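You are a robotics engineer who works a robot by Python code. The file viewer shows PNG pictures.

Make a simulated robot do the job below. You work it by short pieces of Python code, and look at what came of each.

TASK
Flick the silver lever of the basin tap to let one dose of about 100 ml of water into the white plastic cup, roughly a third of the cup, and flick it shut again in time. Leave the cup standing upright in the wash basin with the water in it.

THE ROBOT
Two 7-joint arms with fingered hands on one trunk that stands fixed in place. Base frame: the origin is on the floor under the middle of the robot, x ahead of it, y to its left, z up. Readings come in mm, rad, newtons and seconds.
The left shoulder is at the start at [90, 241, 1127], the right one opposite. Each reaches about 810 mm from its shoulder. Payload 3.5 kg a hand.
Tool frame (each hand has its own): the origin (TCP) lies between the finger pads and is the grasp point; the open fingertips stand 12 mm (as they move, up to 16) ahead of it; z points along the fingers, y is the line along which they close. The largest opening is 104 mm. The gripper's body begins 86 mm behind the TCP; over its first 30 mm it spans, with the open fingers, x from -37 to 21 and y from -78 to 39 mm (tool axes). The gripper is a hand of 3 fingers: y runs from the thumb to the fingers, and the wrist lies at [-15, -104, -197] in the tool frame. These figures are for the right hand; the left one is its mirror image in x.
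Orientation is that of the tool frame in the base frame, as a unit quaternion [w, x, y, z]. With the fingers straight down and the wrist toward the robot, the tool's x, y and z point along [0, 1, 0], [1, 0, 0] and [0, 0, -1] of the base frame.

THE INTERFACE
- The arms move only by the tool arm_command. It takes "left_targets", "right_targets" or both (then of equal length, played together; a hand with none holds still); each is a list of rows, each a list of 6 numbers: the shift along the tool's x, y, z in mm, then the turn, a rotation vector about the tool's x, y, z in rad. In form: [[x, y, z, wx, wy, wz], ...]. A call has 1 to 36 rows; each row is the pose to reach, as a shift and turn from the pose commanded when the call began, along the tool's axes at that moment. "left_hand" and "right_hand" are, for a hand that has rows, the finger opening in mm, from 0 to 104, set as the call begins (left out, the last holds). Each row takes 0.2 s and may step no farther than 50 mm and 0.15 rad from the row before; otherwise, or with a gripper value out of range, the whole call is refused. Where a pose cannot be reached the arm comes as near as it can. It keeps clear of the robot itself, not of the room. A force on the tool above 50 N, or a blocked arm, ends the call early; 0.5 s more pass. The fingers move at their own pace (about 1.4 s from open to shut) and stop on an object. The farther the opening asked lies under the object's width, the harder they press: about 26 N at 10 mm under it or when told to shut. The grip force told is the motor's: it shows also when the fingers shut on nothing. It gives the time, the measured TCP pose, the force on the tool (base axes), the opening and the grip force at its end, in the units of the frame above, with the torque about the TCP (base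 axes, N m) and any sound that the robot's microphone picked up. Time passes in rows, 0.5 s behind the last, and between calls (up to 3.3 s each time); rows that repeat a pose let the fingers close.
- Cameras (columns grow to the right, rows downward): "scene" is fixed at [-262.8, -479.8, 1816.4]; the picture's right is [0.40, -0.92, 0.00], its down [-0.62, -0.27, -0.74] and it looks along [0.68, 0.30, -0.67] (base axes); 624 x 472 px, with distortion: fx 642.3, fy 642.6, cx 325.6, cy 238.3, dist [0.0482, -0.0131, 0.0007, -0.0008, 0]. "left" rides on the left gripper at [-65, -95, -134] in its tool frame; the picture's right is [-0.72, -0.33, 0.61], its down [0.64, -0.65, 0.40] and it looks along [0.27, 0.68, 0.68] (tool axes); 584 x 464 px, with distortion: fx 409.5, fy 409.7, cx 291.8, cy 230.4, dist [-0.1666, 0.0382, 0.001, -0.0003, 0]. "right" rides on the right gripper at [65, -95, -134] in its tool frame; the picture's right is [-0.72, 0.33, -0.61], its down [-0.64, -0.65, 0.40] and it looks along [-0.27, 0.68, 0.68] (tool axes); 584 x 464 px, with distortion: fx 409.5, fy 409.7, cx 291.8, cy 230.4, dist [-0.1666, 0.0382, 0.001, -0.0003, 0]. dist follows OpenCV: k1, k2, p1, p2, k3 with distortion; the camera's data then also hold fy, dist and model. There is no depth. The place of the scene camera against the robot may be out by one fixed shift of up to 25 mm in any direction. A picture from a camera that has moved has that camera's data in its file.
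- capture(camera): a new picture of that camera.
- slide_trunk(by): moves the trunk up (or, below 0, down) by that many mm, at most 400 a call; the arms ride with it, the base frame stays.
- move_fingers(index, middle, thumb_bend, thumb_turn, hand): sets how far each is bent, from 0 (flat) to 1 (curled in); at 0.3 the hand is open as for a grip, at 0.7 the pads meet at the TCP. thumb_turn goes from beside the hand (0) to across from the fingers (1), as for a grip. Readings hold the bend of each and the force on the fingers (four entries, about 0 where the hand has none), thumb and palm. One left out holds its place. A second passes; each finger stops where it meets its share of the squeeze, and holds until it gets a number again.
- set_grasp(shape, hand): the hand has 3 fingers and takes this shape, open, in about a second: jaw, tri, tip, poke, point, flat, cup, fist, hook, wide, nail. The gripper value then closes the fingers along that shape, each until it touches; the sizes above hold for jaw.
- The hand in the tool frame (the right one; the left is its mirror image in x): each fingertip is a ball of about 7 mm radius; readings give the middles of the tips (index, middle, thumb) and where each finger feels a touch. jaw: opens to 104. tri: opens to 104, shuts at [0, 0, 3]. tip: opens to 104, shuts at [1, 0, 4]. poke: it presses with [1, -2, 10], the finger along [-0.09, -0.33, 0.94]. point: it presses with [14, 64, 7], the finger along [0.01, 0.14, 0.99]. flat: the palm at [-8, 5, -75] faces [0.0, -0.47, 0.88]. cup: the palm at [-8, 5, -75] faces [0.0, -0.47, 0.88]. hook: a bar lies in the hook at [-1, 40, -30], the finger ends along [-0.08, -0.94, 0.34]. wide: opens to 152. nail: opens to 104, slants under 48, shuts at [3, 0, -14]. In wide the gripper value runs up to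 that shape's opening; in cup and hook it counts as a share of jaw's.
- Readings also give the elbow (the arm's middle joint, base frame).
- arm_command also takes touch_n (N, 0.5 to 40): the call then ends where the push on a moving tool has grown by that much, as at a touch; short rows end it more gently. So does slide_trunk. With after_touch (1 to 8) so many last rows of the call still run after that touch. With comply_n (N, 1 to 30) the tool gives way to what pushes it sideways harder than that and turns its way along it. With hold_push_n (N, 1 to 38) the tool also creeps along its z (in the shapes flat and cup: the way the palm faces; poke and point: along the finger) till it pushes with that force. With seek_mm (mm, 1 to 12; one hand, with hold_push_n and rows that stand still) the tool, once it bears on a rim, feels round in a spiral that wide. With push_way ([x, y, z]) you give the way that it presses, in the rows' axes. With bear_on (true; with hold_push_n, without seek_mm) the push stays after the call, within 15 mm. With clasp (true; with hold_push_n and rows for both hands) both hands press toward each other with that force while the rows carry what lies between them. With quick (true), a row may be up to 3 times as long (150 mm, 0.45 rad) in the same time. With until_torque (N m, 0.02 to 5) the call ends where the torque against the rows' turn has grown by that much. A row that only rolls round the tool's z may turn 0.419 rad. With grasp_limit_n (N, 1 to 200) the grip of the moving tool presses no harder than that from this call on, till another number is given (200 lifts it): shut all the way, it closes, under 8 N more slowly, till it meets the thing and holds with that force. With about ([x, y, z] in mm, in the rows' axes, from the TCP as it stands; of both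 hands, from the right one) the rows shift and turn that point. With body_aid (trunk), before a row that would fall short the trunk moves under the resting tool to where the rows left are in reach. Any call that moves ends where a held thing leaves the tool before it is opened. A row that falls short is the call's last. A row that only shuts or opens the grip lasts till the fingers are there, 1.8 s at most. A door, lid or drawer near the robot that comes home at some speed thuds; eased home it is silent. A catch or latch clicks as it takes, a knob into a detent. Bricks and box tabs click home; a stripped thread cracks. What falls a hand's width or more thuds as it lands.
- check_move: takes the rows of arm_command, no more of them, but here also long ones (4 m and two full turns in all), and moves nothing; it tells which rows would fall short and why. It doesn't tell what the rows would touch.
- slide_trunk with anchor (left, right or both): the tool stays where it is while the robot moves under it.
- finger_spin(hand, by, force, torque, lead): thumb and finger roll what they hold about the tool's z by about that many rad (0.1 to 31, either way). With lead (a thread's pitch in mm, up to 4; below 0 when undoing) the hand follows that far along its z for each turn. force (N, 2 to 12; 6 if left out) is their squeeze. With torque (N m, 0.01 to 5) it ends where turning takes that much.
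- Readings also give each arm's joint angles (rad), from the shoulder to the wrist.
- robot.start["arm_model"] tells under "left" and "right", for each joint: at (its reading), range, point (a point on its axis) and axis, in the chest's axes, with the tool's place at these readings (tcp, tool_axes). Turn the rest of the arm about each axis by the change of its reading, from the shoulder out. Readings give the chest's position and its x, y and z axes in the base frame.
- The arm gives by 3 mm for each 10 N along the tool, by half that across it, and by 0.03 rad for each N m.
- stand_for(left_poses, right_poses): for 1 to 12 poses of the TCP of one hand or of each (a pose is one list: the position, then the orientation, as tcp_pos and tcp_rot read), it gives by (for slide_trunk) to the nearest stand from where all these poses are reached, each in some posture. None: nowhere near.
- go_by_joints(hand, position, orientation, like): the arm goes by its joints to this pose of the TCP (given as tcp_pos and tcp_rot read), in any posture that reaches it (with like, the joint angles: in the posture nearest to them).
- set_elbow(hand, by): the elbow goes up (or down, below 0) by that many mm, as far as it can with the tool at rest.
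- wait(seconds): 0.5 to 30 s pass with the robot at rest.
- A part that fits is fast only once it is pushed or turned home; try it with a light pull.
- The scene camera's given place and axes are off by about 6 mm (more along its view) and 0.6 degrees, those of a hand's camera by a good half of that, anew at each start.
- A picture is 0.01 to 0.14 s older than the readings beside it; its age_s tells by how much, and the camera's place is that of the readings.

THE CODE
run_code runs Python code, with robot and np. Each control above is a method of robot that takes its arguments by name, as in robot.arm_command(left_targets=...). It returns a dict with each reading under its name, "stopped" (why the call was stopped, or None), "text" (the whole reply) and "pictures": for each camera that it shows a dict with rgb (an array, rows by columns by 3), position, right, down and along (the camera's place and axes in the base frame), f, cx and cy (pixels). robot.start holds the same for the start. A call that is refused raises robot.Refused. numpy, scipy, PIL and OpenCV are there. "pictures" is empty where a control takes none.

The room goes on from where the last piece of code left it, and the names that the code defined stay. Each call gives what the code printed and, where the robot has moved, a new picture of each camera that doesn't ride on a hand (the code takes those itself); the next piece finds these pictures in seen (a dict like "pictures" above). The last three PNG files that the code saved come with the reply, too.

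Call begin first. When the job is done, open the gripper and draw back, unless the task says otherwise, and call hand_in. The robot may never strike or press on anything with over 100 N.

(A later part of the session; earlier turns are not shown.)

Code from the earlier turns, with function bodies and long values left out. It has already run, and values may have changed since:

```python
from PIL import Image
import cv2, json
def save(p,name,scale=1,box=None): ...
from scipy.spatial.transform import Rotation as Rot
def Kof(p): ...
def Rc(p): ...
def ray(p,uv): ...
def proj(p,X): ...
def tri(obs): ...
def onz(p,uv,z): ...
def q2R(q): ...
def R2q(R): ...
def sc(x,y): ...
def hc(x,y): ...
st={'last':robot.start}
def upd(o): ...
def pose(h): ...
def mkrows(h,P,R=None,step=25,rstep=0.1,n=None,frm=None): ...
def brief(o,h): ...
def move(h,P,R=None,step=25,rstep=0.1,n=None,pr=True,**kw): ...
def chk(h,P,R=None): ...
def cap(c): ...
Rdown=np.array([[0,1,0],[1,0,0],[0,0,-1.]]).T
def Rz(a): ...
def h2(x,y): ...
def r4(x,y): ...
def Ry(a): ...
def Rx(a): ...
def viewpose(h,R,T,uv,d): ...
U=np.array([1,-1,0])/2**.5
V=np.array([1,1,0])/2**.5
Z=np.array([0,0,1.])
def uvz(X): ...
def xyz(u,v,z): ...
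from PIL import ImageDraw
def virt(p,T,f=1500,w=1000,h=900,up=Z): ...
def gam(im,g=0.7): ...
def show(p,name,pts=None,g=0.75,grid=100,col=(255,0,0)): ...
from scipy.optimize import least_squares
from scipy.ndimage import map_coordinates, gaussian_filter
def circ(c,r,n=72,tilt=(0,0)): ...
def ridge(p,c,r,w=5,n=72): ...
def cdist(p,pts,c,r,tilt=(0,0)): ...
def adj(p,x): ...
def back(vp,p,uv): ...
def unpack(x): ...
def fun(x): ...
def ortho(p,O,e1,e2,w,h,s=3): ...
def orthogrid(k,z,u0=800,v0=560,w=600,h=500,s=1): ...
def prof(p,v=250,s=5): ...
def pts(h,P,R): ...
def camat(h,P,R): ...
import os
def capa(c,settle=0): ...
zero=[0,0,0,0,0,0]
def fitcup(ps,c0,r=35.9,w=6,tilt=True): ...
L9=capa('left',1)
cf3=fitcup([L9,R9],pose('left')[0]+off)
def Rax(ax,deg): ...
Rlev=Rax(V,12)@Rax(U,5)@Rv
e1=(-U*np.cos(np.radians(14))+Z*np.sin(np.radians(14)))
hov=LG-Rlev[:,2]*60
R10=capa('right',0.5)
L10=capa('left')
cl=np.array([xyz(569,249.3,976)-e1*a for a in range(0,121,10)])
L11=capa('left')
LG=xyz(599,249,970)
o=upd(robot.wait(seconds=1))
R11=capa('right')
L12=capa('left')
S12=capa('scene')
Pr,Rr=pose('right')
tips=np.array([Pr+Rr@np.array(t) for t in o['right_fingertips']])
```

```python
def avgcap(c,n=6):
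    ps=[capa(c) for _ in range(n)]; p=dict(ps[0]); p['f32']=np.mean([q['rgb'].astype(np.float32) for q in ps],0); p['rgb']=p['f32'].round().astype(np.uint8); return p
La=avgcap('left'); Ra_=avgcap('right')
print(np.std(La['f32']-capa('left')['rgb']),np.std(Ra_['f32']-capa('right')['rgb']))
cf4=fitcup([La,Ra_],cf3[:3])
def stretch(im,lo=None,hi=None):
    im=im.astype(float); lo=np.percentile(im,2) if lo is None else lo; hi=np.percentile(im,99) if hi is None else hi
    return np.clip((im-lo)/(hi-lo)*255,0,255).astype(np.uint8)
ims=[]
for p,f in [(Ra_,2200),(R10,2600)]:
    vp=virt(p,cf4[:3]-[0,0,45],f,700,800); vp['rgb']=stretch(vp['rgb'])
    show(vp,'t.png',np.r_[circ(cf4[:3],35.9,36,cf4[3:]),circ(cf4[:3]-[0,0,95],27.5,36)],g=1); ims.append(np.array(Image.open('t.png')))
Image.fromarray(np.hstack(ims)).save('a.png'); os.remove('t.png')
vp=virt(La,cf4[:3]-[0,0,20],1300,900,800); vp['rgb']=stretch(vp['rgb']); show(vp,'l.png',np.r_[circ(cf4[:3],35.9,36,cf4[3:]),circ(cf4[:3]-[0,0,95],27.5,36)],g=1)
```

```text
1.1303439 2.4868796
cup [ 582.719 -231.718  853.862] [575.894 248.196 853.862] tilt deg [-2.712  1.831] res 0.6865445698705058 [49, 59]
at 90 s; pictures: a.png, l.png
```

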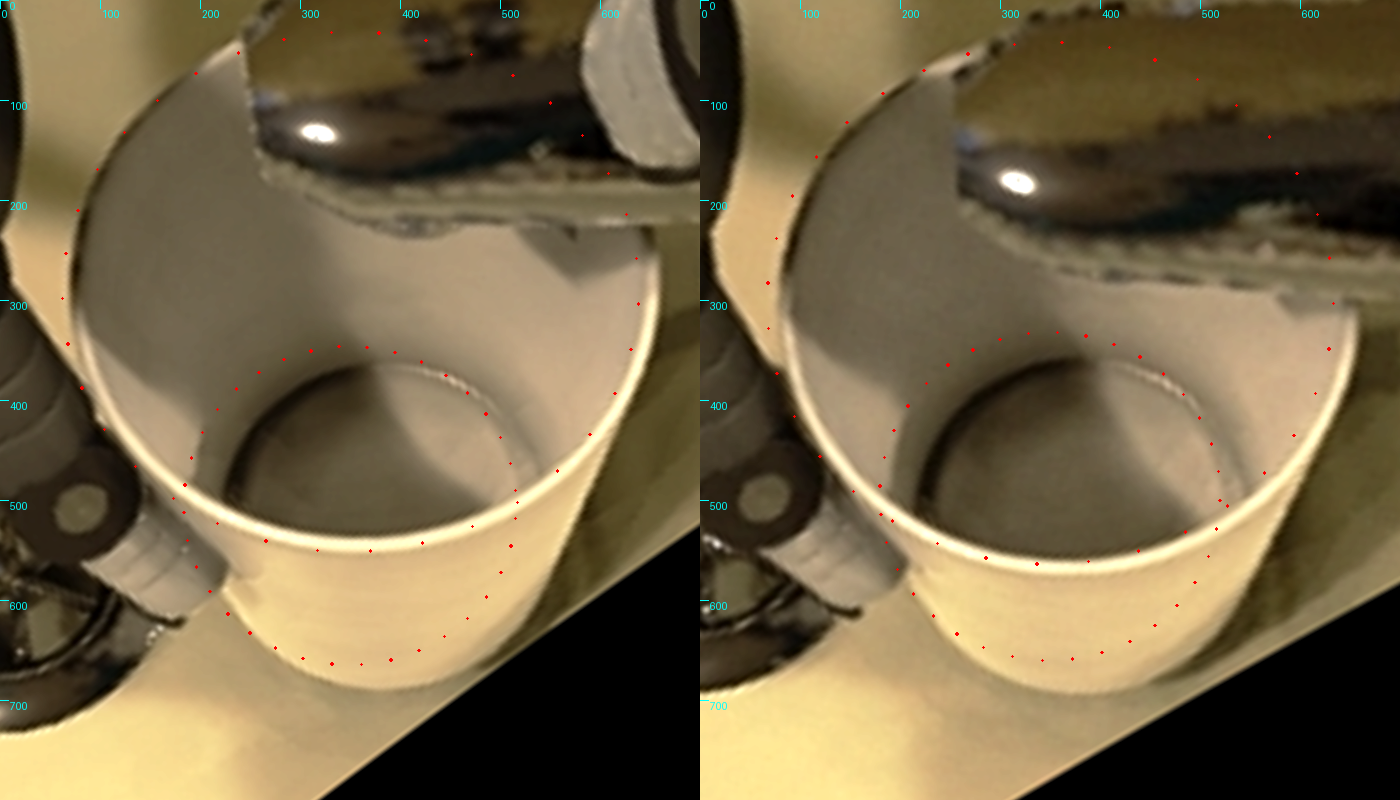

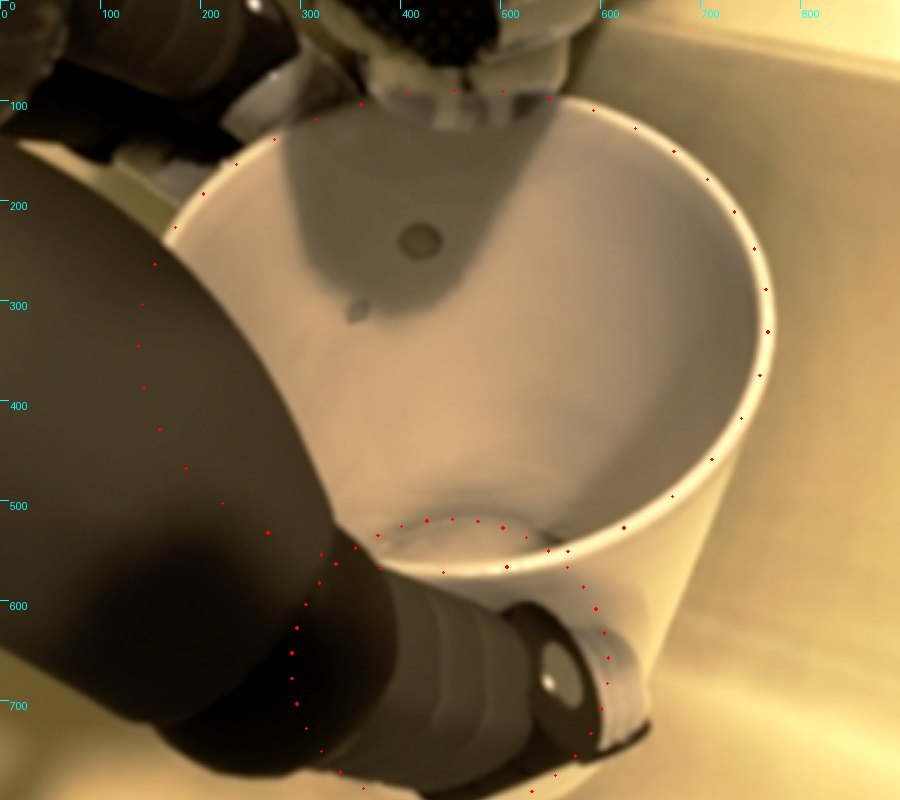

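```python
VRa=virt(Ra_,cf4[:3]-[0,0,45],2200,700,800); VLa=virt(La,cf4[:3]-[0,0,20],1300,900,800); VRh=virt(R10,cf4[:3]-[0,0,45],2600,700,800)
A=lambda *a: np.array(a,float)
def ax(t): return Rot.from_rotvec([t[0],t[1],0]).as_matrix()[:,2]
def refine(vp,pts):
    # snap hand-picked rim points to the bright ridge
    g=gaussian_filter(vp['rgb'].astype(float).mean(2),1.5); c=pts.mean(0); out=[]
    for q in pts:
        n=(q-c)/np.linalg.norm(q-c); ss=np.arange(-10,10,.25); m=map_coordinates(g,[q[1]+ss*n[1],q[0]+ss*n[0]],order=1); out.append(q+n*ss[m.argmax()])
    return np.array(out)
obs={'Ra':dict(p=VRa,rim=refine(VRa,A((84,345),(105,410),(150,468),(220,516),(300,540),(370,545),(450,532),(530,497),(600,440),(640,365),(654,290),(225,60))),ring=A((228,497),(235,460),(255,422),(285,392),(320,372),(355,364),(400,367),(450,381),(490,412),(515,452)),base=A((300,676),(340,687),(380,690),(420,686),(460,674))),
     'Rh':dict(p=VRh,rim=refine(VRh,A((92,350),(115,430),(160,490),(230,540),(300,562),(370,568),(450,556),(530,520),(600,455),(640,385),(652,320),(245,63))),ring=A((221,505),(230,460),(255,415),(290,385),(330,366),(375,358),(440,372),(480,396),(510,432),(530,480)),base=A((300,678),(340,690),(380,693),(420,689),(460,677))),
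     'La':dict(p=VLa,rim=refine(VLa,A((180,228),(225,178),(270,146),(590,110),(660,143),(720,195),(757,260),(767,330),(745,415),(680,497),(600,545),(520,566),(430,570))),ring=A((385,545),(410,527),(440,518),(470,516),(500,521),(530,535)),base=None)}
def fcup(x,pr=False):
    D,rr,Hh,rb=x[:4]; res=[]
    for i,(k,o_) in enumerate(obs.items()):
        c=x[4+5*i:7+5*i]; t=x[7+5*i:9+5*i]; a=ax(t)
        res+= [cdist(o_['p'],o_['rim'],c,35.9,t)/2,cdist(o_['p'],o_['ring'],c-a*D,rr,t)/3,(c-cf3[:3])/4,(t-x[7:9])/0.012]
        if o_['base'] is not None: res.append(cdist(o_['p'],o_['base'],c-a*Hh,rb,t)/3)
    return np.concatenate(res)
x0=np.r_[95,26,98,28.5,np.tile(np.r_[cf3[:3],0,0],3)]
sf=least_squares(fcup,x0,x_scale=np.r_[1,1,1,1,[1,1,1,.02,.02]*3]); print(sf.x[:4],np.sqrt(np.mean(sf.fun**2)))
for i,k in enumerate(obs): obs[k]['c']=sf.x[4+5*i:7+5*i]; obs[k]['t']=sf.x[7+5*i:9+5*i]; print(k,uvz(obs[k]['c']),np.degrees(obs[k]['t']))
D,rr,Hh,rb=sf.x[:4]
ims=[]
for k in ['Ra','La']:
    o_=obs[k]; a=ax(o_['t']); vp=dict(o_['p'],rgb=stretch(o_['p']['rgb']))
    show(vp,'t.png',np.r_[circ(o_['c'],35.9,72,o_['t']),circ(o_['c']-a*D,rr,72,o_['t']),circ(o_['c']-a*Hh,rb,36,o_['t']),circ(o_['c']-a*80,30.5,36,o_['t'])],g=1); ims.append(np.array(Image.open('t.png')))
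Image.fromarray(np.hstack(ims)).save('a.png'); os.remove('t.png')
```

```text
[94.104 24.859 94.519 31.227] 0.44276200279528566
Ra [577.716 249.031 853.984] [-1.954 -0.066]
Rh [578.132 248.103 853.278] [-1.657 -0.034]
La [577.854 247.976 852.114] [-1.889 -0.008]
at 90 s; pictures: a.png
```

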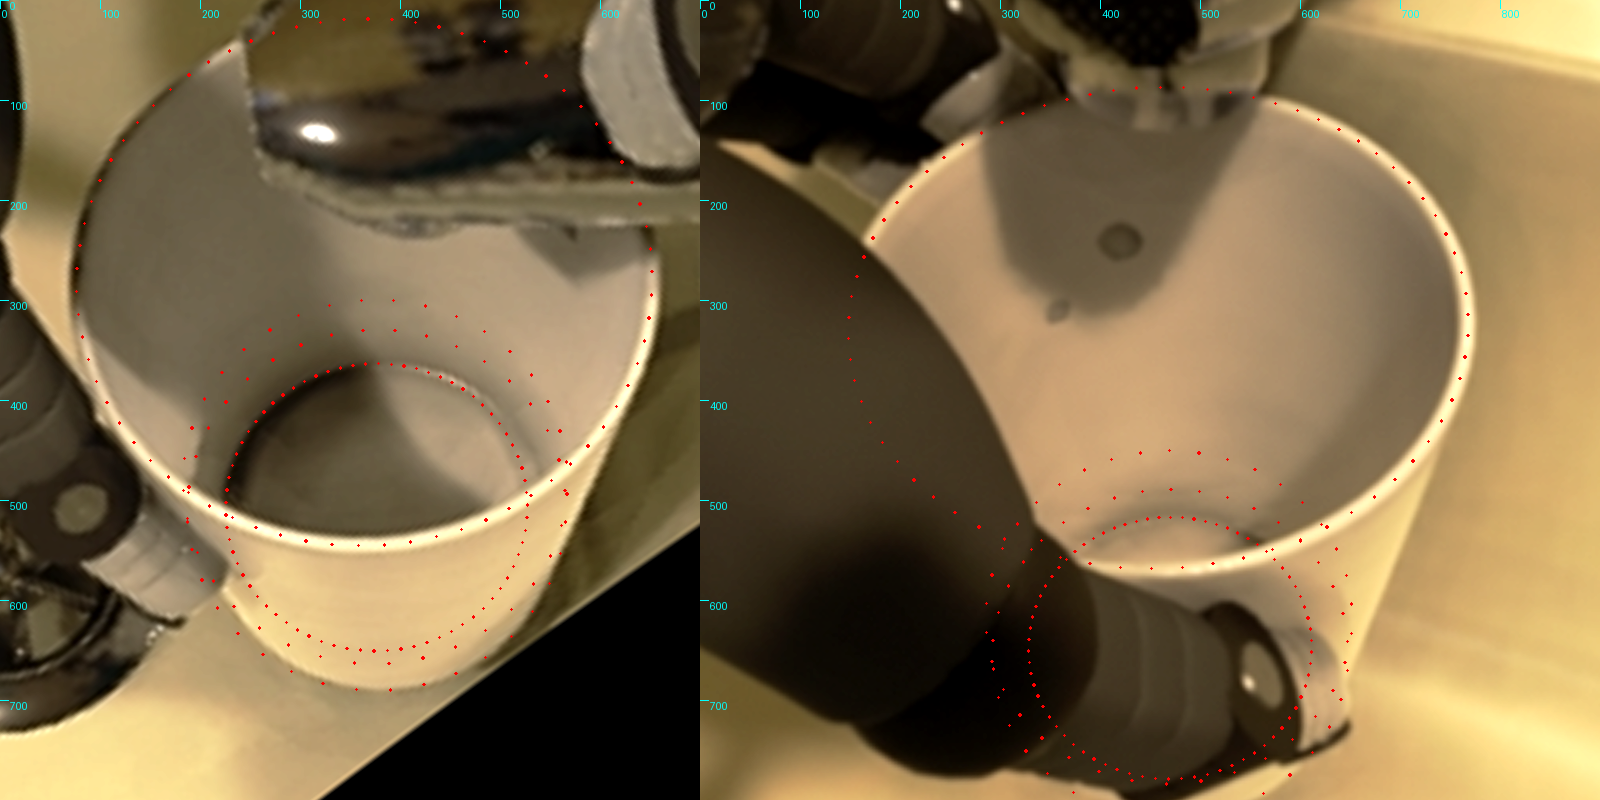

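```python
import time
def rin(d):
    d=np.asarray(d,float); r=35-6.8*d/94.; return r-np.clip(d-90,0,4)**2*0.2
dd_=np.linspace(94.3,0,944); vol_=np.r_[0,np.cumsum(np.pi*rin(dd_[1:])**2*0.1)]/1000
vol=lambda d: np.interp(-np.asarray(d,float),-dd_,vol_); dep=lambda v: np.interp(v,vol_,dd_)
print('full',vol(0),'depth for 100',dep(100))
DEP=np.arange(20,94.1,0.5); PHI=np.radians(np.arange(-90,90.1,2))
def wallpts(k):
    o_=obs[k]; c=o_['c']; Rt=Rot.from_rotvec([*o_['t'],0]).as_matrix(); f=c-o_['p']['position']; a0=np.arctan2(f[1],f[0])
    d,ph=np.meshgrid(DEP,a0-PHI,indexing='ij'); return c+np.stack([rin(d)*np.cos(ph),rin(d)*np.sin(ph),-d],-1)@Rt.T
WP={'left':wallpts('La'),'right':wallpts('Ra')}
def samp(p,P):
    uv=proj(p,P.reshape(-1,3)).reshape(*P.shape[:2],2).astype(np.float32)
    return cv2.remap(p.get('f32',p['rgb'].astype(np.float32)),uv[...,0],uv[...,1],cv2.INTER_LINEAR)
def mkmask(cam,k,polys):
    o_=obs[k]; vp=o_['p']; m=np.zeros(vp['rgb'].shape[:2],np.uint8)
    cv2.fillPoly(m,[proj(vp,circ(o_['c'],32.5,72,o_['t'])).astype(np.int32)],1)
    for pl in polys: cv2.fillPoly(m,[np.array(pl,np.int32)],0)
    uv=proj(vp,WP[cam].reshape(-1,3)).round().astype(int)
    return m[uv[:,1].clip(0,m.shape[0]-1),uv[:,0].clip(0,m.shape[1]-1)].reshape(WP[cam].shape[:2])>0
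MASK={'left':mkmask('left','La',[[(0,100),(190,220),(290,370),(355,510),(400,570),(0,700)],[(410,0),(510,0),(495,600),(425,600)]]),
      'right':mkmask('right','Ra',[[(220,0),(700,0),(700,260),(380,260),(240,200)],[(385,0),(455,0),(440,600),(375,600)]])}
def streampts(p):
    c=xyz(582.5,248,820); f=c-p['position']; lat=np.cross(f,Z); lat/=np.linalg.norm(lat)
    zz,ll=np.meshgrid(np.arange(845,790,-0.5),np.arange(-14,14.1,0.25),indexing='ij')
    return xyz(582.5,248,0)+zz[...,None]*Z+ll[...,None]*lat
SP=streampts(La)
REF={}
def setref():
    for c in ['left','right']:
        p=avgcap(c,5); REF[c]=p; REF[c+'w']=samp(p,WP[c])
    REF['s']=samp(REF['left'],SP)
def streamsig(p):
    d=np.median(samp(p,SP)-REF['s'],0); d=d-np.median(np.r_[d[:16],d[-16:]],0); return np.linalg.norm(d,axis=1)
def wallprof(p,c):
    w=samp(p,WP[c]); d=(w-REF[c+'w']); m=MASK[c]; n=m.sum(1)
    pr=np.array([np.median(d[i][m[i]],0) if n[i]>=3 else [np.nan]*3 for i in range(len(DEP))]); return pr
def level(p,c,th=4):
    pr=wallprof(p,c); ok=~np.isnan(pr[:,0]); mag=np.linalg.norm(pr[ok],axis=1); dp=DEP[ok]
    if np.max(mag[-20:])<th and np.median(mag)<th: return 0.,0.
    sc_=[(mag[i:].mean()-mag[:i].mean())*np.sqrt(i*(len(mag)-i)/len(mag)) for i in range(4,len(mag)-1)]
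    i=int(np.argmax(sc_))+4; con=mag[i:].mean()-mag[:i].mean()
    return (float(vol(dp[i]-.25)) if con>th*0.75 else 0.),float(con)
setref()
for c in MASK: 
    n=MASK[c].sum(1); print(c,'depth range',DEP[n>=3][[0,-1]])
LG=xyz(603,249.3,969.3)
move('right',LG,Rlev,n=3)
o=upd(robot.arm_command(right_targets=[zero]*3,right_hand=42))
pl,pr_=capa('left'),capa('right'); print(streamsig(pl).max(),level(pl,'left'),level(pr_,'right'))
setref()
o=upd(robot.arm_command(right_targets=[zero]*7,right_hand=0,grasp_limit_n=10)); 
for k in o:
    if k.startswith('right') or k in('t','stopped','left_finger forces'): print(k,o[k])
pl,pr_=capa('left'),capa('right'); print(streamsig(pl).max(),level(pl,'left'),level(pr_,'right'))
show(virt(pr_,xyz(590,249,900),700,900,800),'r.png',cl,grid=0); show(pl,'l.png',grid=0)
```

```text
full 295.9729438876833 depth for 100 57.46684703011964
left depth range [20. 94.]
right depth range [20. 94.]
t 90.7 stopped None right pos [602.5, -250.5, 968.5] rot [-0.08, 0.383, 0.917, 0.078] F [1.1, 0.3, 0.3] gap 62.2 elbow [307.5, -424.9, 1029.0] q [1.241, 0.71, -0.55, 1.374, 1.452, -1.468, -0.305]
1.1399599 (0.0, 1.271505355834961) (30.139678719138317, 6.528804779052734)
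stopped None
t 94.1
left_finger forces [4.0, 2.9, 0.0, 0.0, 6.7, 0.0]
right_tcp_pos [601.4, -249.6, 967.1]
right_tcp_rot [-0.08, 0.383, 0.917, 0.078]
right_ft_force [-0.8, 1.8, 0.2]
right_mean force [-0.36, 0.45, -0.01]
right_torque [-0.01, -0.04, 0.04]
right_finger_gap 25.5
right_grip_force 10.3
right_shape jaw
right_bend [0.63, 0.6, 0.59, 1.0]
right_finger forces [6.0, 3.8, 0.0, 0.0, 9.5, 0.0]
right_fingertips [[6.1, 16.9, 4.1], [-10.8, 19.2, 4.5], [0.3, -22.6, 2.8]]
right_touch [[5.6, 12.2, 1.3], [-11.9, 14.7, 2.6], [-1.6, -17.1, 0.3]]
right_joint angles [1.237, 0.712, -0.55, 1.377, 1.452, -1.466, -0.307]
right_elbow [307.5, -424.9, 1029.0]
right joints allow a turn about the tool's z of [2.793, -0.873]
0.9227872 (0.0, 0.7651515007019043) (0.0, 1.0781292915344238)
at 94 s; pictures: scene, r.png, l.png
```

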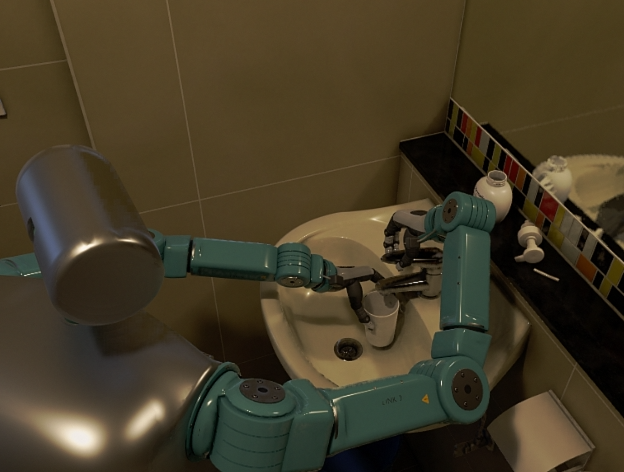

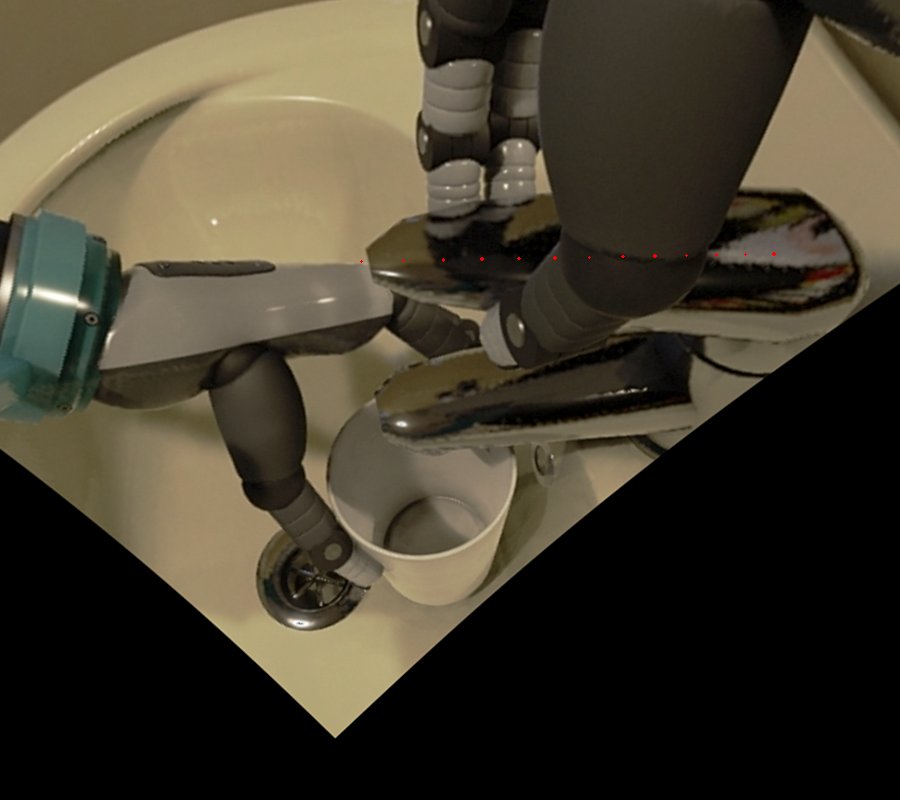

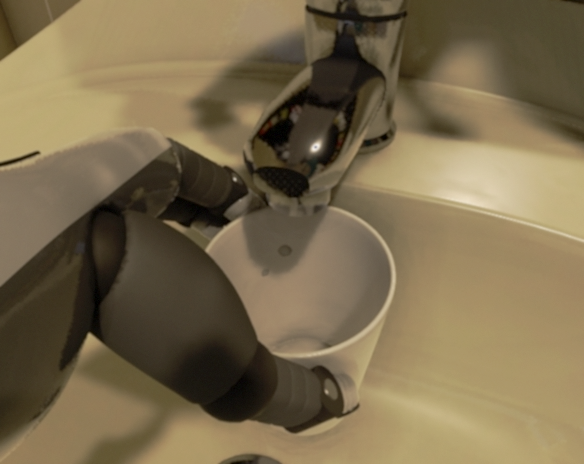

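```python
o=upd(robot.arm_command(right_targets=[zero]*4,right_hand=0,grasp_limit_n=15))
print(o['right_finger forces'],o['left_finger forces'],o['right_tcp_pos'],o['right_touch'])
pl=capa('left'); print('stream',streamsig(pl).max())
assert streamsig(pl).max()<3
ws=[upd(robot.wait(seconds=20))['left_mean force'] for _ in range(2)]; print(ws,st['last']['right_mean force'])
W0=np.mean([w[2] for w in ws]+[-0.41])
setref()
Pl0,Rl0=pose('right'); TAN=0.38*U+0.925*Z; lev={'s':0.}; LOG=[]
def levrow(s):
    R=pose('right')[1]; return list(map(float,np.r_[R.T@(TAN*s),R.T@(V*s/92)]))
def lever(s,hold=0):
    o=upd(robot.arm_command(right_targets=[levrow(s)]*(1+hold))); lev['s']+=s; return o
def shut():
    s=-(lev['s']+2.5); o=upd(robot.arm_command(right_targets=[levrow(s)]*3)); lev['s']+=s; lev['shut']=o['t']; print('SHUT at',o['t'],o['right_ft_force']); return o
def look(o,tag=''):
    pl,pr=capa('left'),capa('right'); sg=streamsig(pl); vl,cl_=level(pl,'left'); vr,cr=level(pr,'right')
    w=(W0-o.get('left_mean force',o['left_ft_force'])[2])/0.00981
    e=dict(t=o['t'],L=pl,R=pr,sg=sg.max(),wid=(sg>max(2,sg.max()/2)).sum()*.25,vl=vl,vr=vr,w=w,s=lev['s']); LOG.append(e)
    print(f"{tag} t {o['t']} s {lev['s']:.1f} real {(pose('right')[0]-Pl0)@TAN:.1f} F {np.array(o['right_ft_force'])@TAN:.1f} stream {sg.max():.1f} wid {e['wid']:.1f} L {vl:.0f} ({cl_:.1f}) R {vr:.0f} ({cr:.1f}) w {w:.0f}"); return e
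def watch(t0,n=3):
    # watch a short while; if the flow is too fast to hand back, finish the dose here
    es=[]
    for i in range(40):
        e=look(upd(robot.wait(seconds=0.5)),'watch'); es.append(e)
        T=np.array([x['t'] for x in es])-t0; rw=np.sum((T-.25)*[x['w'] for x in es])/np.sum((T-.25)**2); sw=22/np.sqrt(np.sum((T-.25)**2))
        rl=e['vl']/T[-1]; rate=rl if (rl>0 and abs(rl-rw)<3*sw) else max(rw-(sw if len(es)<4 else 0),0)
        if rate*(T[-1]+0.6)>=97: shut(); return
        if i+1>=n and rate*(T[-1]+5)<70: return
def panel(es):
    ims=[];ims2=[]
    for e in es:
        vp=virt(e['L'],obs['La']['c']-[0,0,20],800,460,460); im=Image.fromarray(gam(vp['rgb'],.8)); d=ImageDraw.Draw(im); d.text((5,5),f"t {e['t']}",fill=(255,255,0))
        for v_ in (25,50,75,100,125):
            i=np.argmin(abs(DEP-dep(v_))); uv=proj(vp,WP['left'][i,[25,30,58,62,66]])
            for a,b in uv: d.ellipse([a-1,b-1,a+1,b+1],fill=(255,0,0))
            d.text((uv[-1][0]+4,uv[-1][1]-4),str(v_),fill=(255,0,0))
        ims.append(np.array(im))
        vp=virt(e['R'],obs['Ra']['c']-[0,0,35],1400,460,460); im=Image.fromarray(gam(vp['rgb'],.8)); d=ImageDraw.Draw(im)
        for v_ in (25,50,75,100,125):
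            i=np.argmin(abs(DEP-dep(v_))); uv=proj(vp,WP['right'][i,[30,22,14]])
            for a,b in uv: d.ellipse([a-1,b-1,a+1,b+1],fill=(255,0,0))
        ims2.append(np.array(im))
    Image.fromarray(np.vstack([np.hstack(ims),np.hstack(ims2)])).save('a.png')
def creep(n,step=0.6):
    for i in range(n):
        e=look(lever(step),'lift')
        if e['sg']>2.5 or e['vl']>3:
            lev['t0']=e['t']-0.4; watch(lev['t0']); return True
    return False
print(creep(7))
panel([LOG[0],LOG[-2],LOG[-1]])
```

```text
[9.0, 5.3, 0.0, 0.0, 13.6, 0.0] [4.0, 2.8, 0.1, 0.0, 6.7, 0.0] [601.4, -249.6, 967.2] [[4.8, 11.7, 2.7], [-12.0, 15.3, 2.9], [-1.3, -16.9, 1.7]]
stream 0.72408736
[[0.0, -0.07, -0.46], [-0.01, 0.01, -0.43]] [-0.57, 0.9, -0.04]
lift t 135.5 s 0.6 real 0.3 F -1.3 stream 0.9 wid 0.0 L 0 (0.7) R 0 (0.0) w 37
lift t 136.1 s 1.2 real 0.7 F -1.3 stream 0.5 wid 0.0 L 0 (0.0) R 0 (0.2) w 119
lift t 136.6 s 1.8 real 1.2 F -1.5 stream 1.0 wid 0.0 L 0 (0.0) R 0 (1.8) w -44
lift t 137.2 s 2.4 real 1.3 F -1.8 stream 1.9 wid 0.0 L 0 (0.7) R 0 (0.0) w -24
lift t 137.9 s 3.0 real 3.9 F -0.8 stream 19.2 wid 2.5 L 0 (0.2) R 149 (3.2) w -44
watch t 138.6 s 3.0 real 3.9 F -2.7 stream 17.4 wid 2.8 L 0 (2.7) R 0 (1.8) w 29
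watch t 139.3 s 3.0 real 4.0 F -1.2 stream 16.4 wid 2.8 L 4 (17.2) R 0 (1.7) w 19
watch t 140.0 s 3.0 real 4.0 F -1.2 stream 19.3 wid 2.8 L 6 (4.8) R 0 (2.0) w 11
True
at 140 s; pictures: scene, a.png
```

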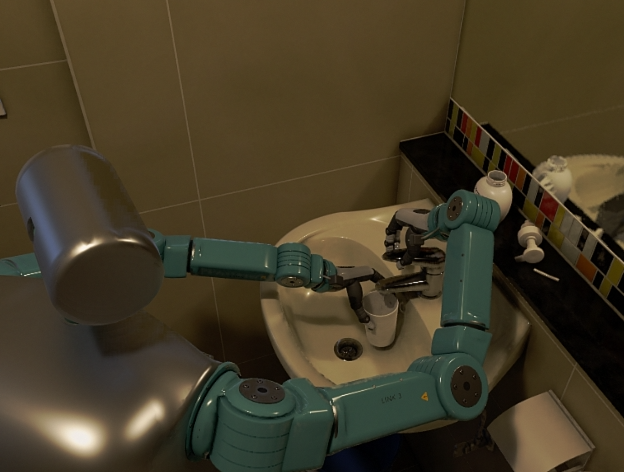

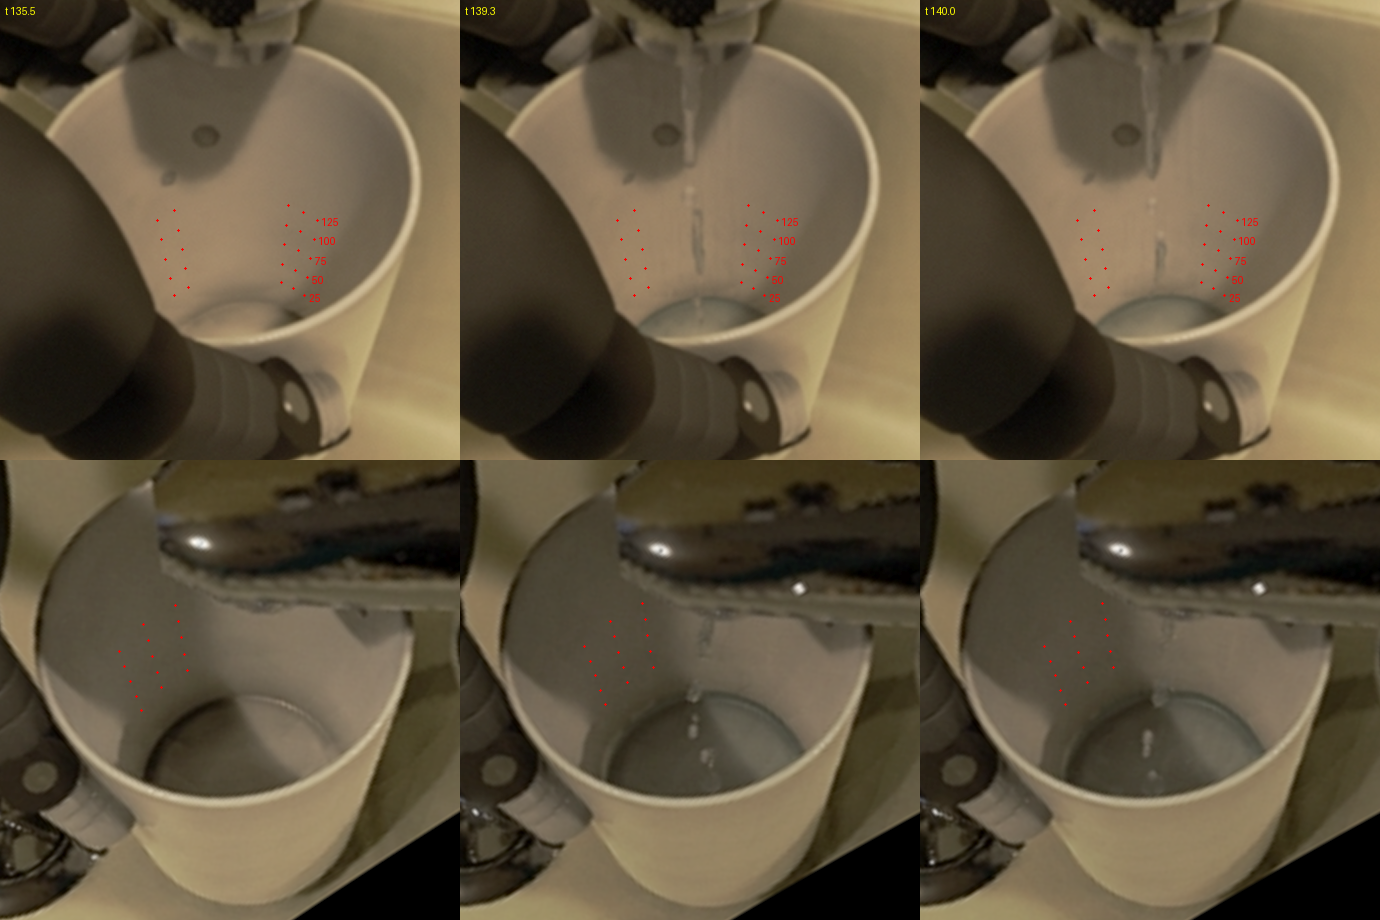

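```python
n0=len(LOG)
for i in range(6):
    e=look(upd(robot.wait(seconds=1)),'fill')
    if e['vl']>=92 and LOG[-2]['vl']>=75: shut(); break
panel([LOG[n0],LOG[(n0+len(LOG))//2],LOG[-1]])
```

```text
fill t 144.5 s 3.0 real 4.2 F -0.0 stream 20.3 wid 2.0 L 22 (28.2) R 7 (10.3) w 29
fill t 145.7 s 3.0 real 4.3 F -1.3 stream 12.9 wid 3.0 L 27 (22.4) R 12 (10.0) w 3
fill t 146.9 s 3.0 real 4.3 F -0.8 stream 22.8 wid 3.0 L 33 (26.9) R 16 (10.4) w 23
fill t 148.1 s 3.0 real 4.3 F -1.4 stream 25.0 wid 2.5 L 38 (30.5) R 24 (9.7) w 48
fill t 149.3 s 3.0 real 4.4 F -1.7 stream 29.5 wid 2.2 L 44 (30.3) R 33 (13.9) w 84
fill t 150.5 s 3.0 real 4.4 F -1.7 stream 13.8 wid 3.2 L 50 (27.1) R 38 (12.3) w 55
at 151 s; pictures: scene, a.png
```

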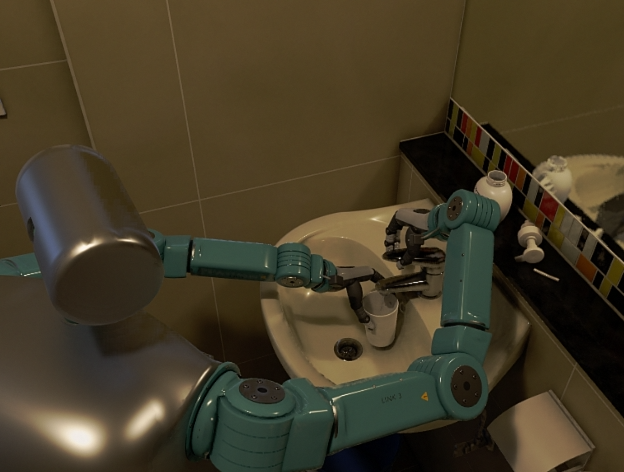

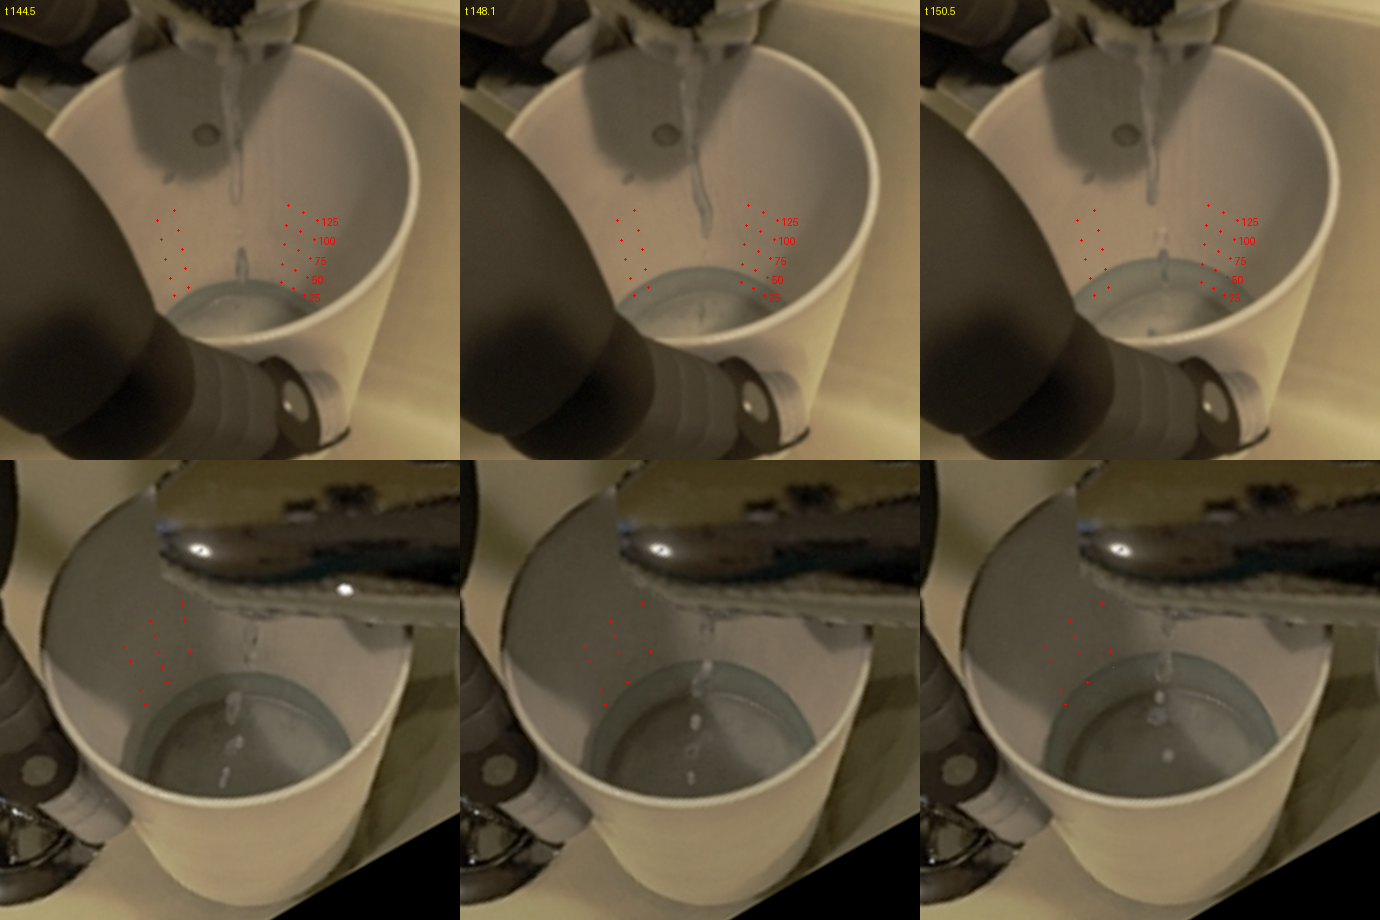

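```python
n0=len(LOG)
if 'shut' not in lev:
    for i in range(30):
        e=look(upd(robot.wait(seconds=0.5)),'fill')
        pred=50+4.9*(e['t']-150.5)
        v_=e['vl'] if abs(e['vl']-pred)<15 else pred
        if v_>=96.5: break
    o=shut()
for i in range(4):
    e=look(upd(robot.wait(seconds=0.5)),'after')
    if e['sg']>8 and (pose('right')[0]-Pl0)@TAN>-6 and np.array(st['last']['right_mean force'])@TAN<8 and e['vl']>LOG[-2]['vl']+1 and i>0: lever(-2)
print(st['last']['right_mean force'],st['last']['right_touch'])
panel([LOG[n0],LOG[-5],LOG[-1]])
```

```text
fill t 154.5 s 3.0 real 4.2 F -1.0 stream 35.7 wid 3.5 L 70 (33.7) R 59 (12.2) w 48
fill t 155.2 s 3.0 real 4.2 F 0.2 stream 32.6 wid 4.8 L 76 (31.5) R 62 (13.2) w 98
fill t 155.9 s 3.0 real 4.2 F -0.7 stream 19.9 wid 6.0 L 77 (32.2) R 64 (6.7) w 59
fill t 156.6 s 3.0 real 4.2 F -1.0 stream 18.4 wid 13.5 L 81 (19.4) R 64 (12.4) w 111
fill t 157.3 s 3.0 real 4.2 F -1.1 stream 22.0 wid 12.0 L 86 (29.6) R 67 (12.4) w 73
fill t 158.1 s 3.0 real 4.2 F 0.2 stream 17.6 wid 16.2 L 89 (30.7) R 73 (7.9) w 86
fill t 158.8 s 3.0 real 4.2 F -0.5 stream 20.4 wid 9.8 L 93 (31.0) R 76 (14.2) w 109
fill t 159.5 s 3.0 real 4.2 F -1.5 stream 21.3 wid 8.0 L 96 (31.9) R 80 (14.4) w 115
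fill t 160.2 s 3.0 real 4.2 F -0.8 stream 19.0 wid 7.8 L 99 (14.7) R 86 (13.5) w 90
SHUT at 161.5 [-3.2, -0.1, -2.6]
after t 162.1 s -2.5 real -1.7 F -2.8 stream 45.2 wid 5.5 L 48 (10.1) R 136 (17.9) w 131
after t 162.8 s -2.5 real -1.6 F -2.6 stream 49.1 wid 5.5 L 149 (14.3) R 150 (9.1) w 152
after t 164.2 s -4.5 real -3.2 F 0.3 stream 32.8 wid 5.8 L 69 (20.9) R 93 (11.0) w 200
after t 164.8 s -4.5 real -3.2 F -0.9 stream 25.7 wid 5.2 L 79 (25.6) R 83 (15.5) w 245
Traceback (most recent call last):
  File "code35", line 13, in <module>
    print(st['last']['right_mean force'],st['last']['right_touch'])
          ~~~~~~~~~~^^^^^^^^^^^^^^^^^^^^
KeyError: 'right_mean force'
at 166 s; pictures: scene
```

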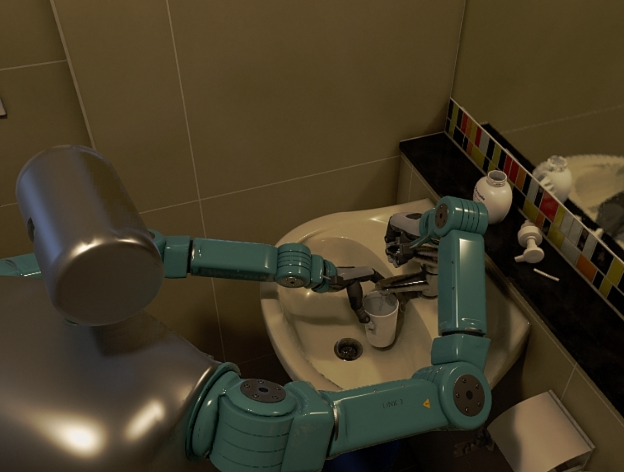

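```python
Lx,Rx_=capa('left'),capa('right')
print({k:st['last'][k] for k in ['t','right_finger_gap','right_fingertips','right_finger forces']},st['last'].get('right_touch'))
Pc,Rcur=pose('right')
top=Pl0+Z*62+U*8
r_=mkrows('right',top,Rl0,n=2)
o=upd(robot.arm_command(right_targets=[zero]*2+r_,right_hand=62)); brief(o,'right')
o=upd(robot.arm_command(right_targets=[zero]*2+mkrows('right',Pl0+Z*30+U*2,Rl0,n=3)+[mkrows('right',Pl0+Z*z_,Rl0,n=1)[0] for z_ in (22,16,14)],right_hand=0)); brief(o,'right'); print(o['right_finger forces'])
for i in range(4):
    if o['right_ft_force'][2]>6 or o['stopped']: break
    o=move('right',pose('right')[0]-Z*3,Rl0,n=1)
Ly,Ry_=capa('left'),capa('right')
o=upd(robot.wait(seconds=0.5)); print(o['left_mean force'],o['right_mean force'])
Lz=capa('left')
Image.fromarray(gam(np.vstack([np.hstack([Lx['rgb'],Rx_['rgb']]),np.hstack([Lz['rgb'],Ry_['rgb']])]),.8)).save('b.png')
panel([LOG[-5],LOG[-4],LOG[-1]])
```

```text
{'t': 165.8, 'right_finger_gap': 9.3, 'right_fingertips': [[6.3, 4.2, 1.7], [-10.6, 5.7, 0.0], [0.4, -6.9, 1.7]], 'right_finger forces': [5.9, 0.0, 0.1, 0.0, 9.3, 0.1]} [[5.8, 13.8, -22.9], None, [-2.0, -11.8, -19.6]]
t 172.8 stopped None right pos [608.9, -253.0, 1026.7] rot [-0.081, 0.384, 0.917, 0.077] F [-0.5, 0.5, -1.1] gap 61.8 elbow [326.4, -418.1, 1062.4] q [1.395, 0.675, -0.548, 1.299, 1.461, -1.58, -0.274]
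t 176.9 stopped None right pos [601.5, -249.3, 986.1] rot [-0.08, 0.384, 0.917, 0.077] F [0.0, -0.6, 6.5] gap 0.3 elbow [311.1, -423.2, 1034.7] q [1.274, 0.702, -0.536, 1.377, 1.449, -1.506, -0.281]
[0.0, 0.0, 0.1, 0.1, 0.0, 0.0]
[0.06, 0.11, -3.27] [-0.34, -1.16, 6.67]
at 178 s; pictures: scene, b.png, a.png
```

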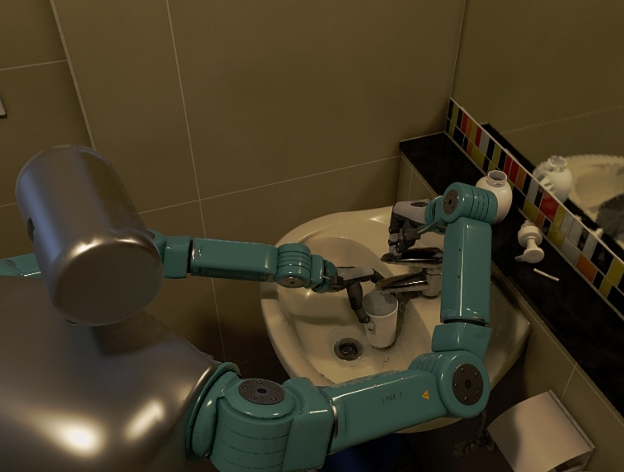

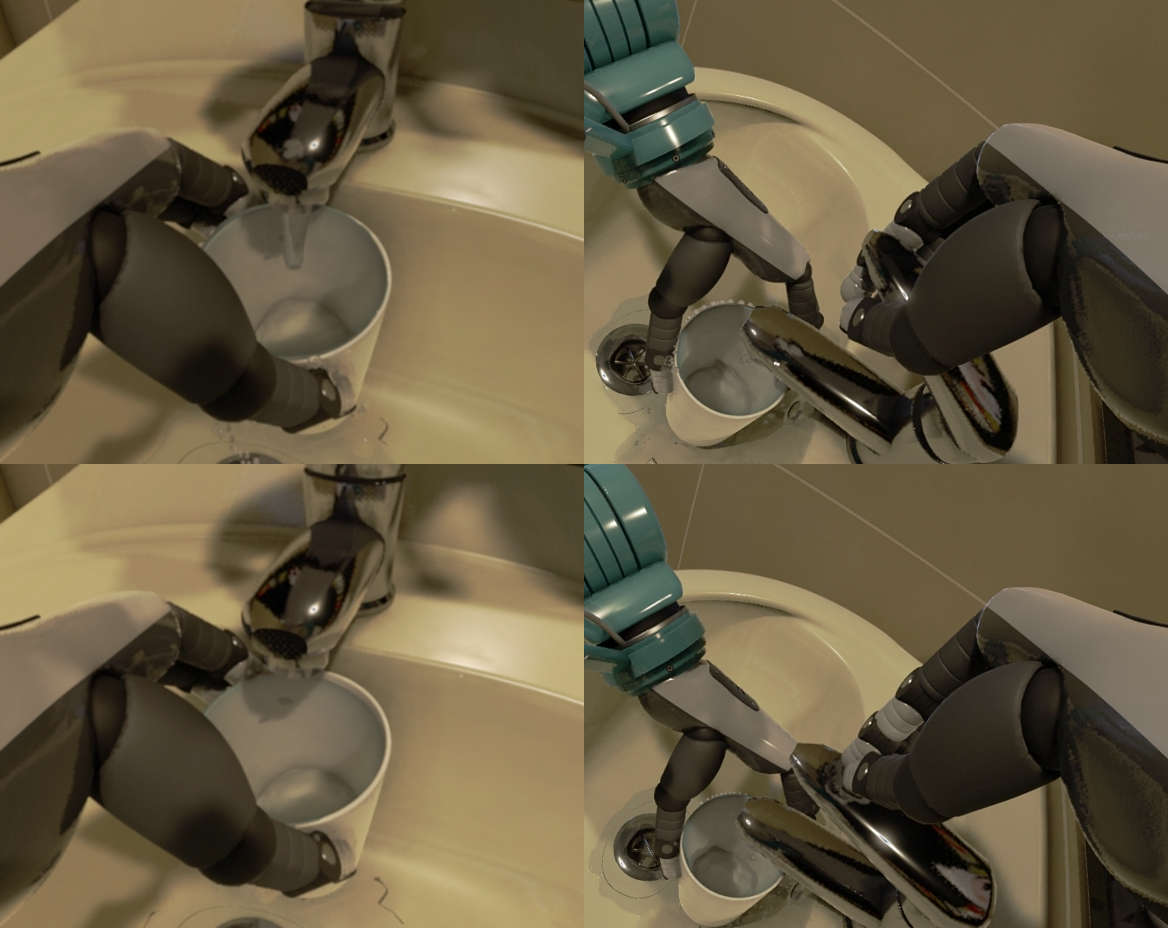

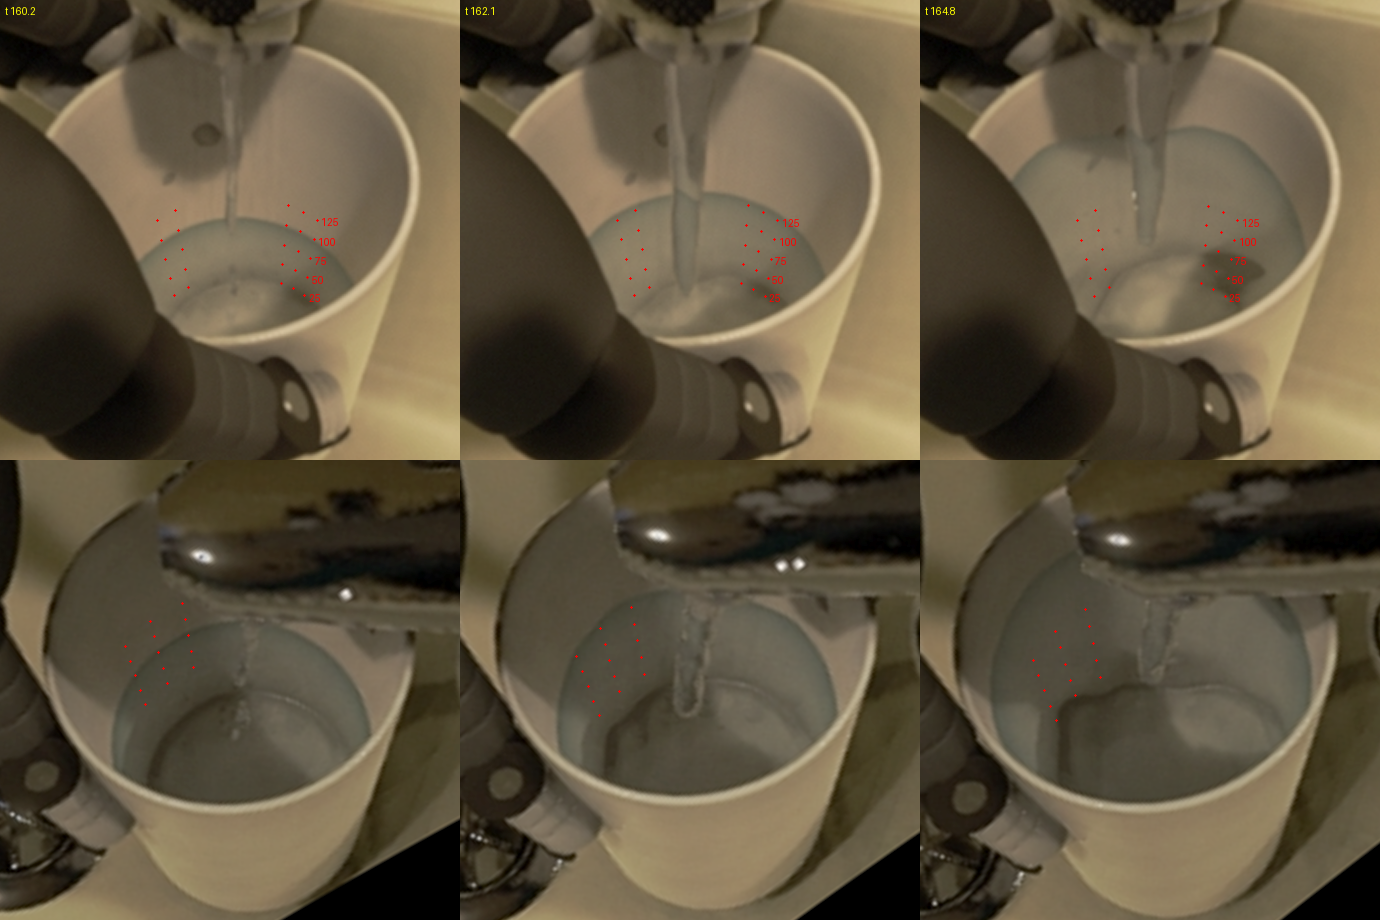

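```python
Ppress=pose('right')[0].copy()
move('right',Ppress+Z*45,Rl0,step=15)
move('right',[440,-385,1075],Rz(25)@Ry(-10)@Rdown,step=20,rstep=0.08)
o=upd(robot.wait(seconds=10)); print(o['left_mean force'],o['left_finger forces'],o['left_touch'],(W0-o['left_mean force'][2])/0.00981)
Rq=capa('right'); Lq=capa('left')
prof(Rq).save('b.png')
show(virt(Rq,xyz(560,250,850),900,1000,800),'r.png',cl,grid=0); show(Lq,'l.png',grid=0)
```

```text
t 181.3 stopped None right pos [601.0, -250.4, 1030.1] rot [-0.08, 0.384, 0.917, 0.077] F [-0.3, 0.1, 0.0] gap 0.3 elbow [325.2, -418.8, 1057.6] q [1.379, 0.684, -0.536, 1.344, 1.459, -1.587, -0.244]
t 183.9 stopped None right pos [440.6, -385.6, 1072.9] rot [0.046, 0.533, 0.841, 0.079] F [0.1, 0.5, 0.2] gap 0.3 elbow [130.4, -531.7, 1058.3] q [0.396, 1.264, 0.482, 2.096, 1.595, -1.485, 0.051]
[0.01, 0.04, -3.18] [4.3, 3.2, 0.0, 0.0, 7.4, 0.1] [[-5.0, 33.6, 1.9], [11.7, 31.1, 3.4], [2.2, -34.9, 1.7]] 279.9864084267755
at 194 s; pictures: scene, b.png, r.png, l.png
```

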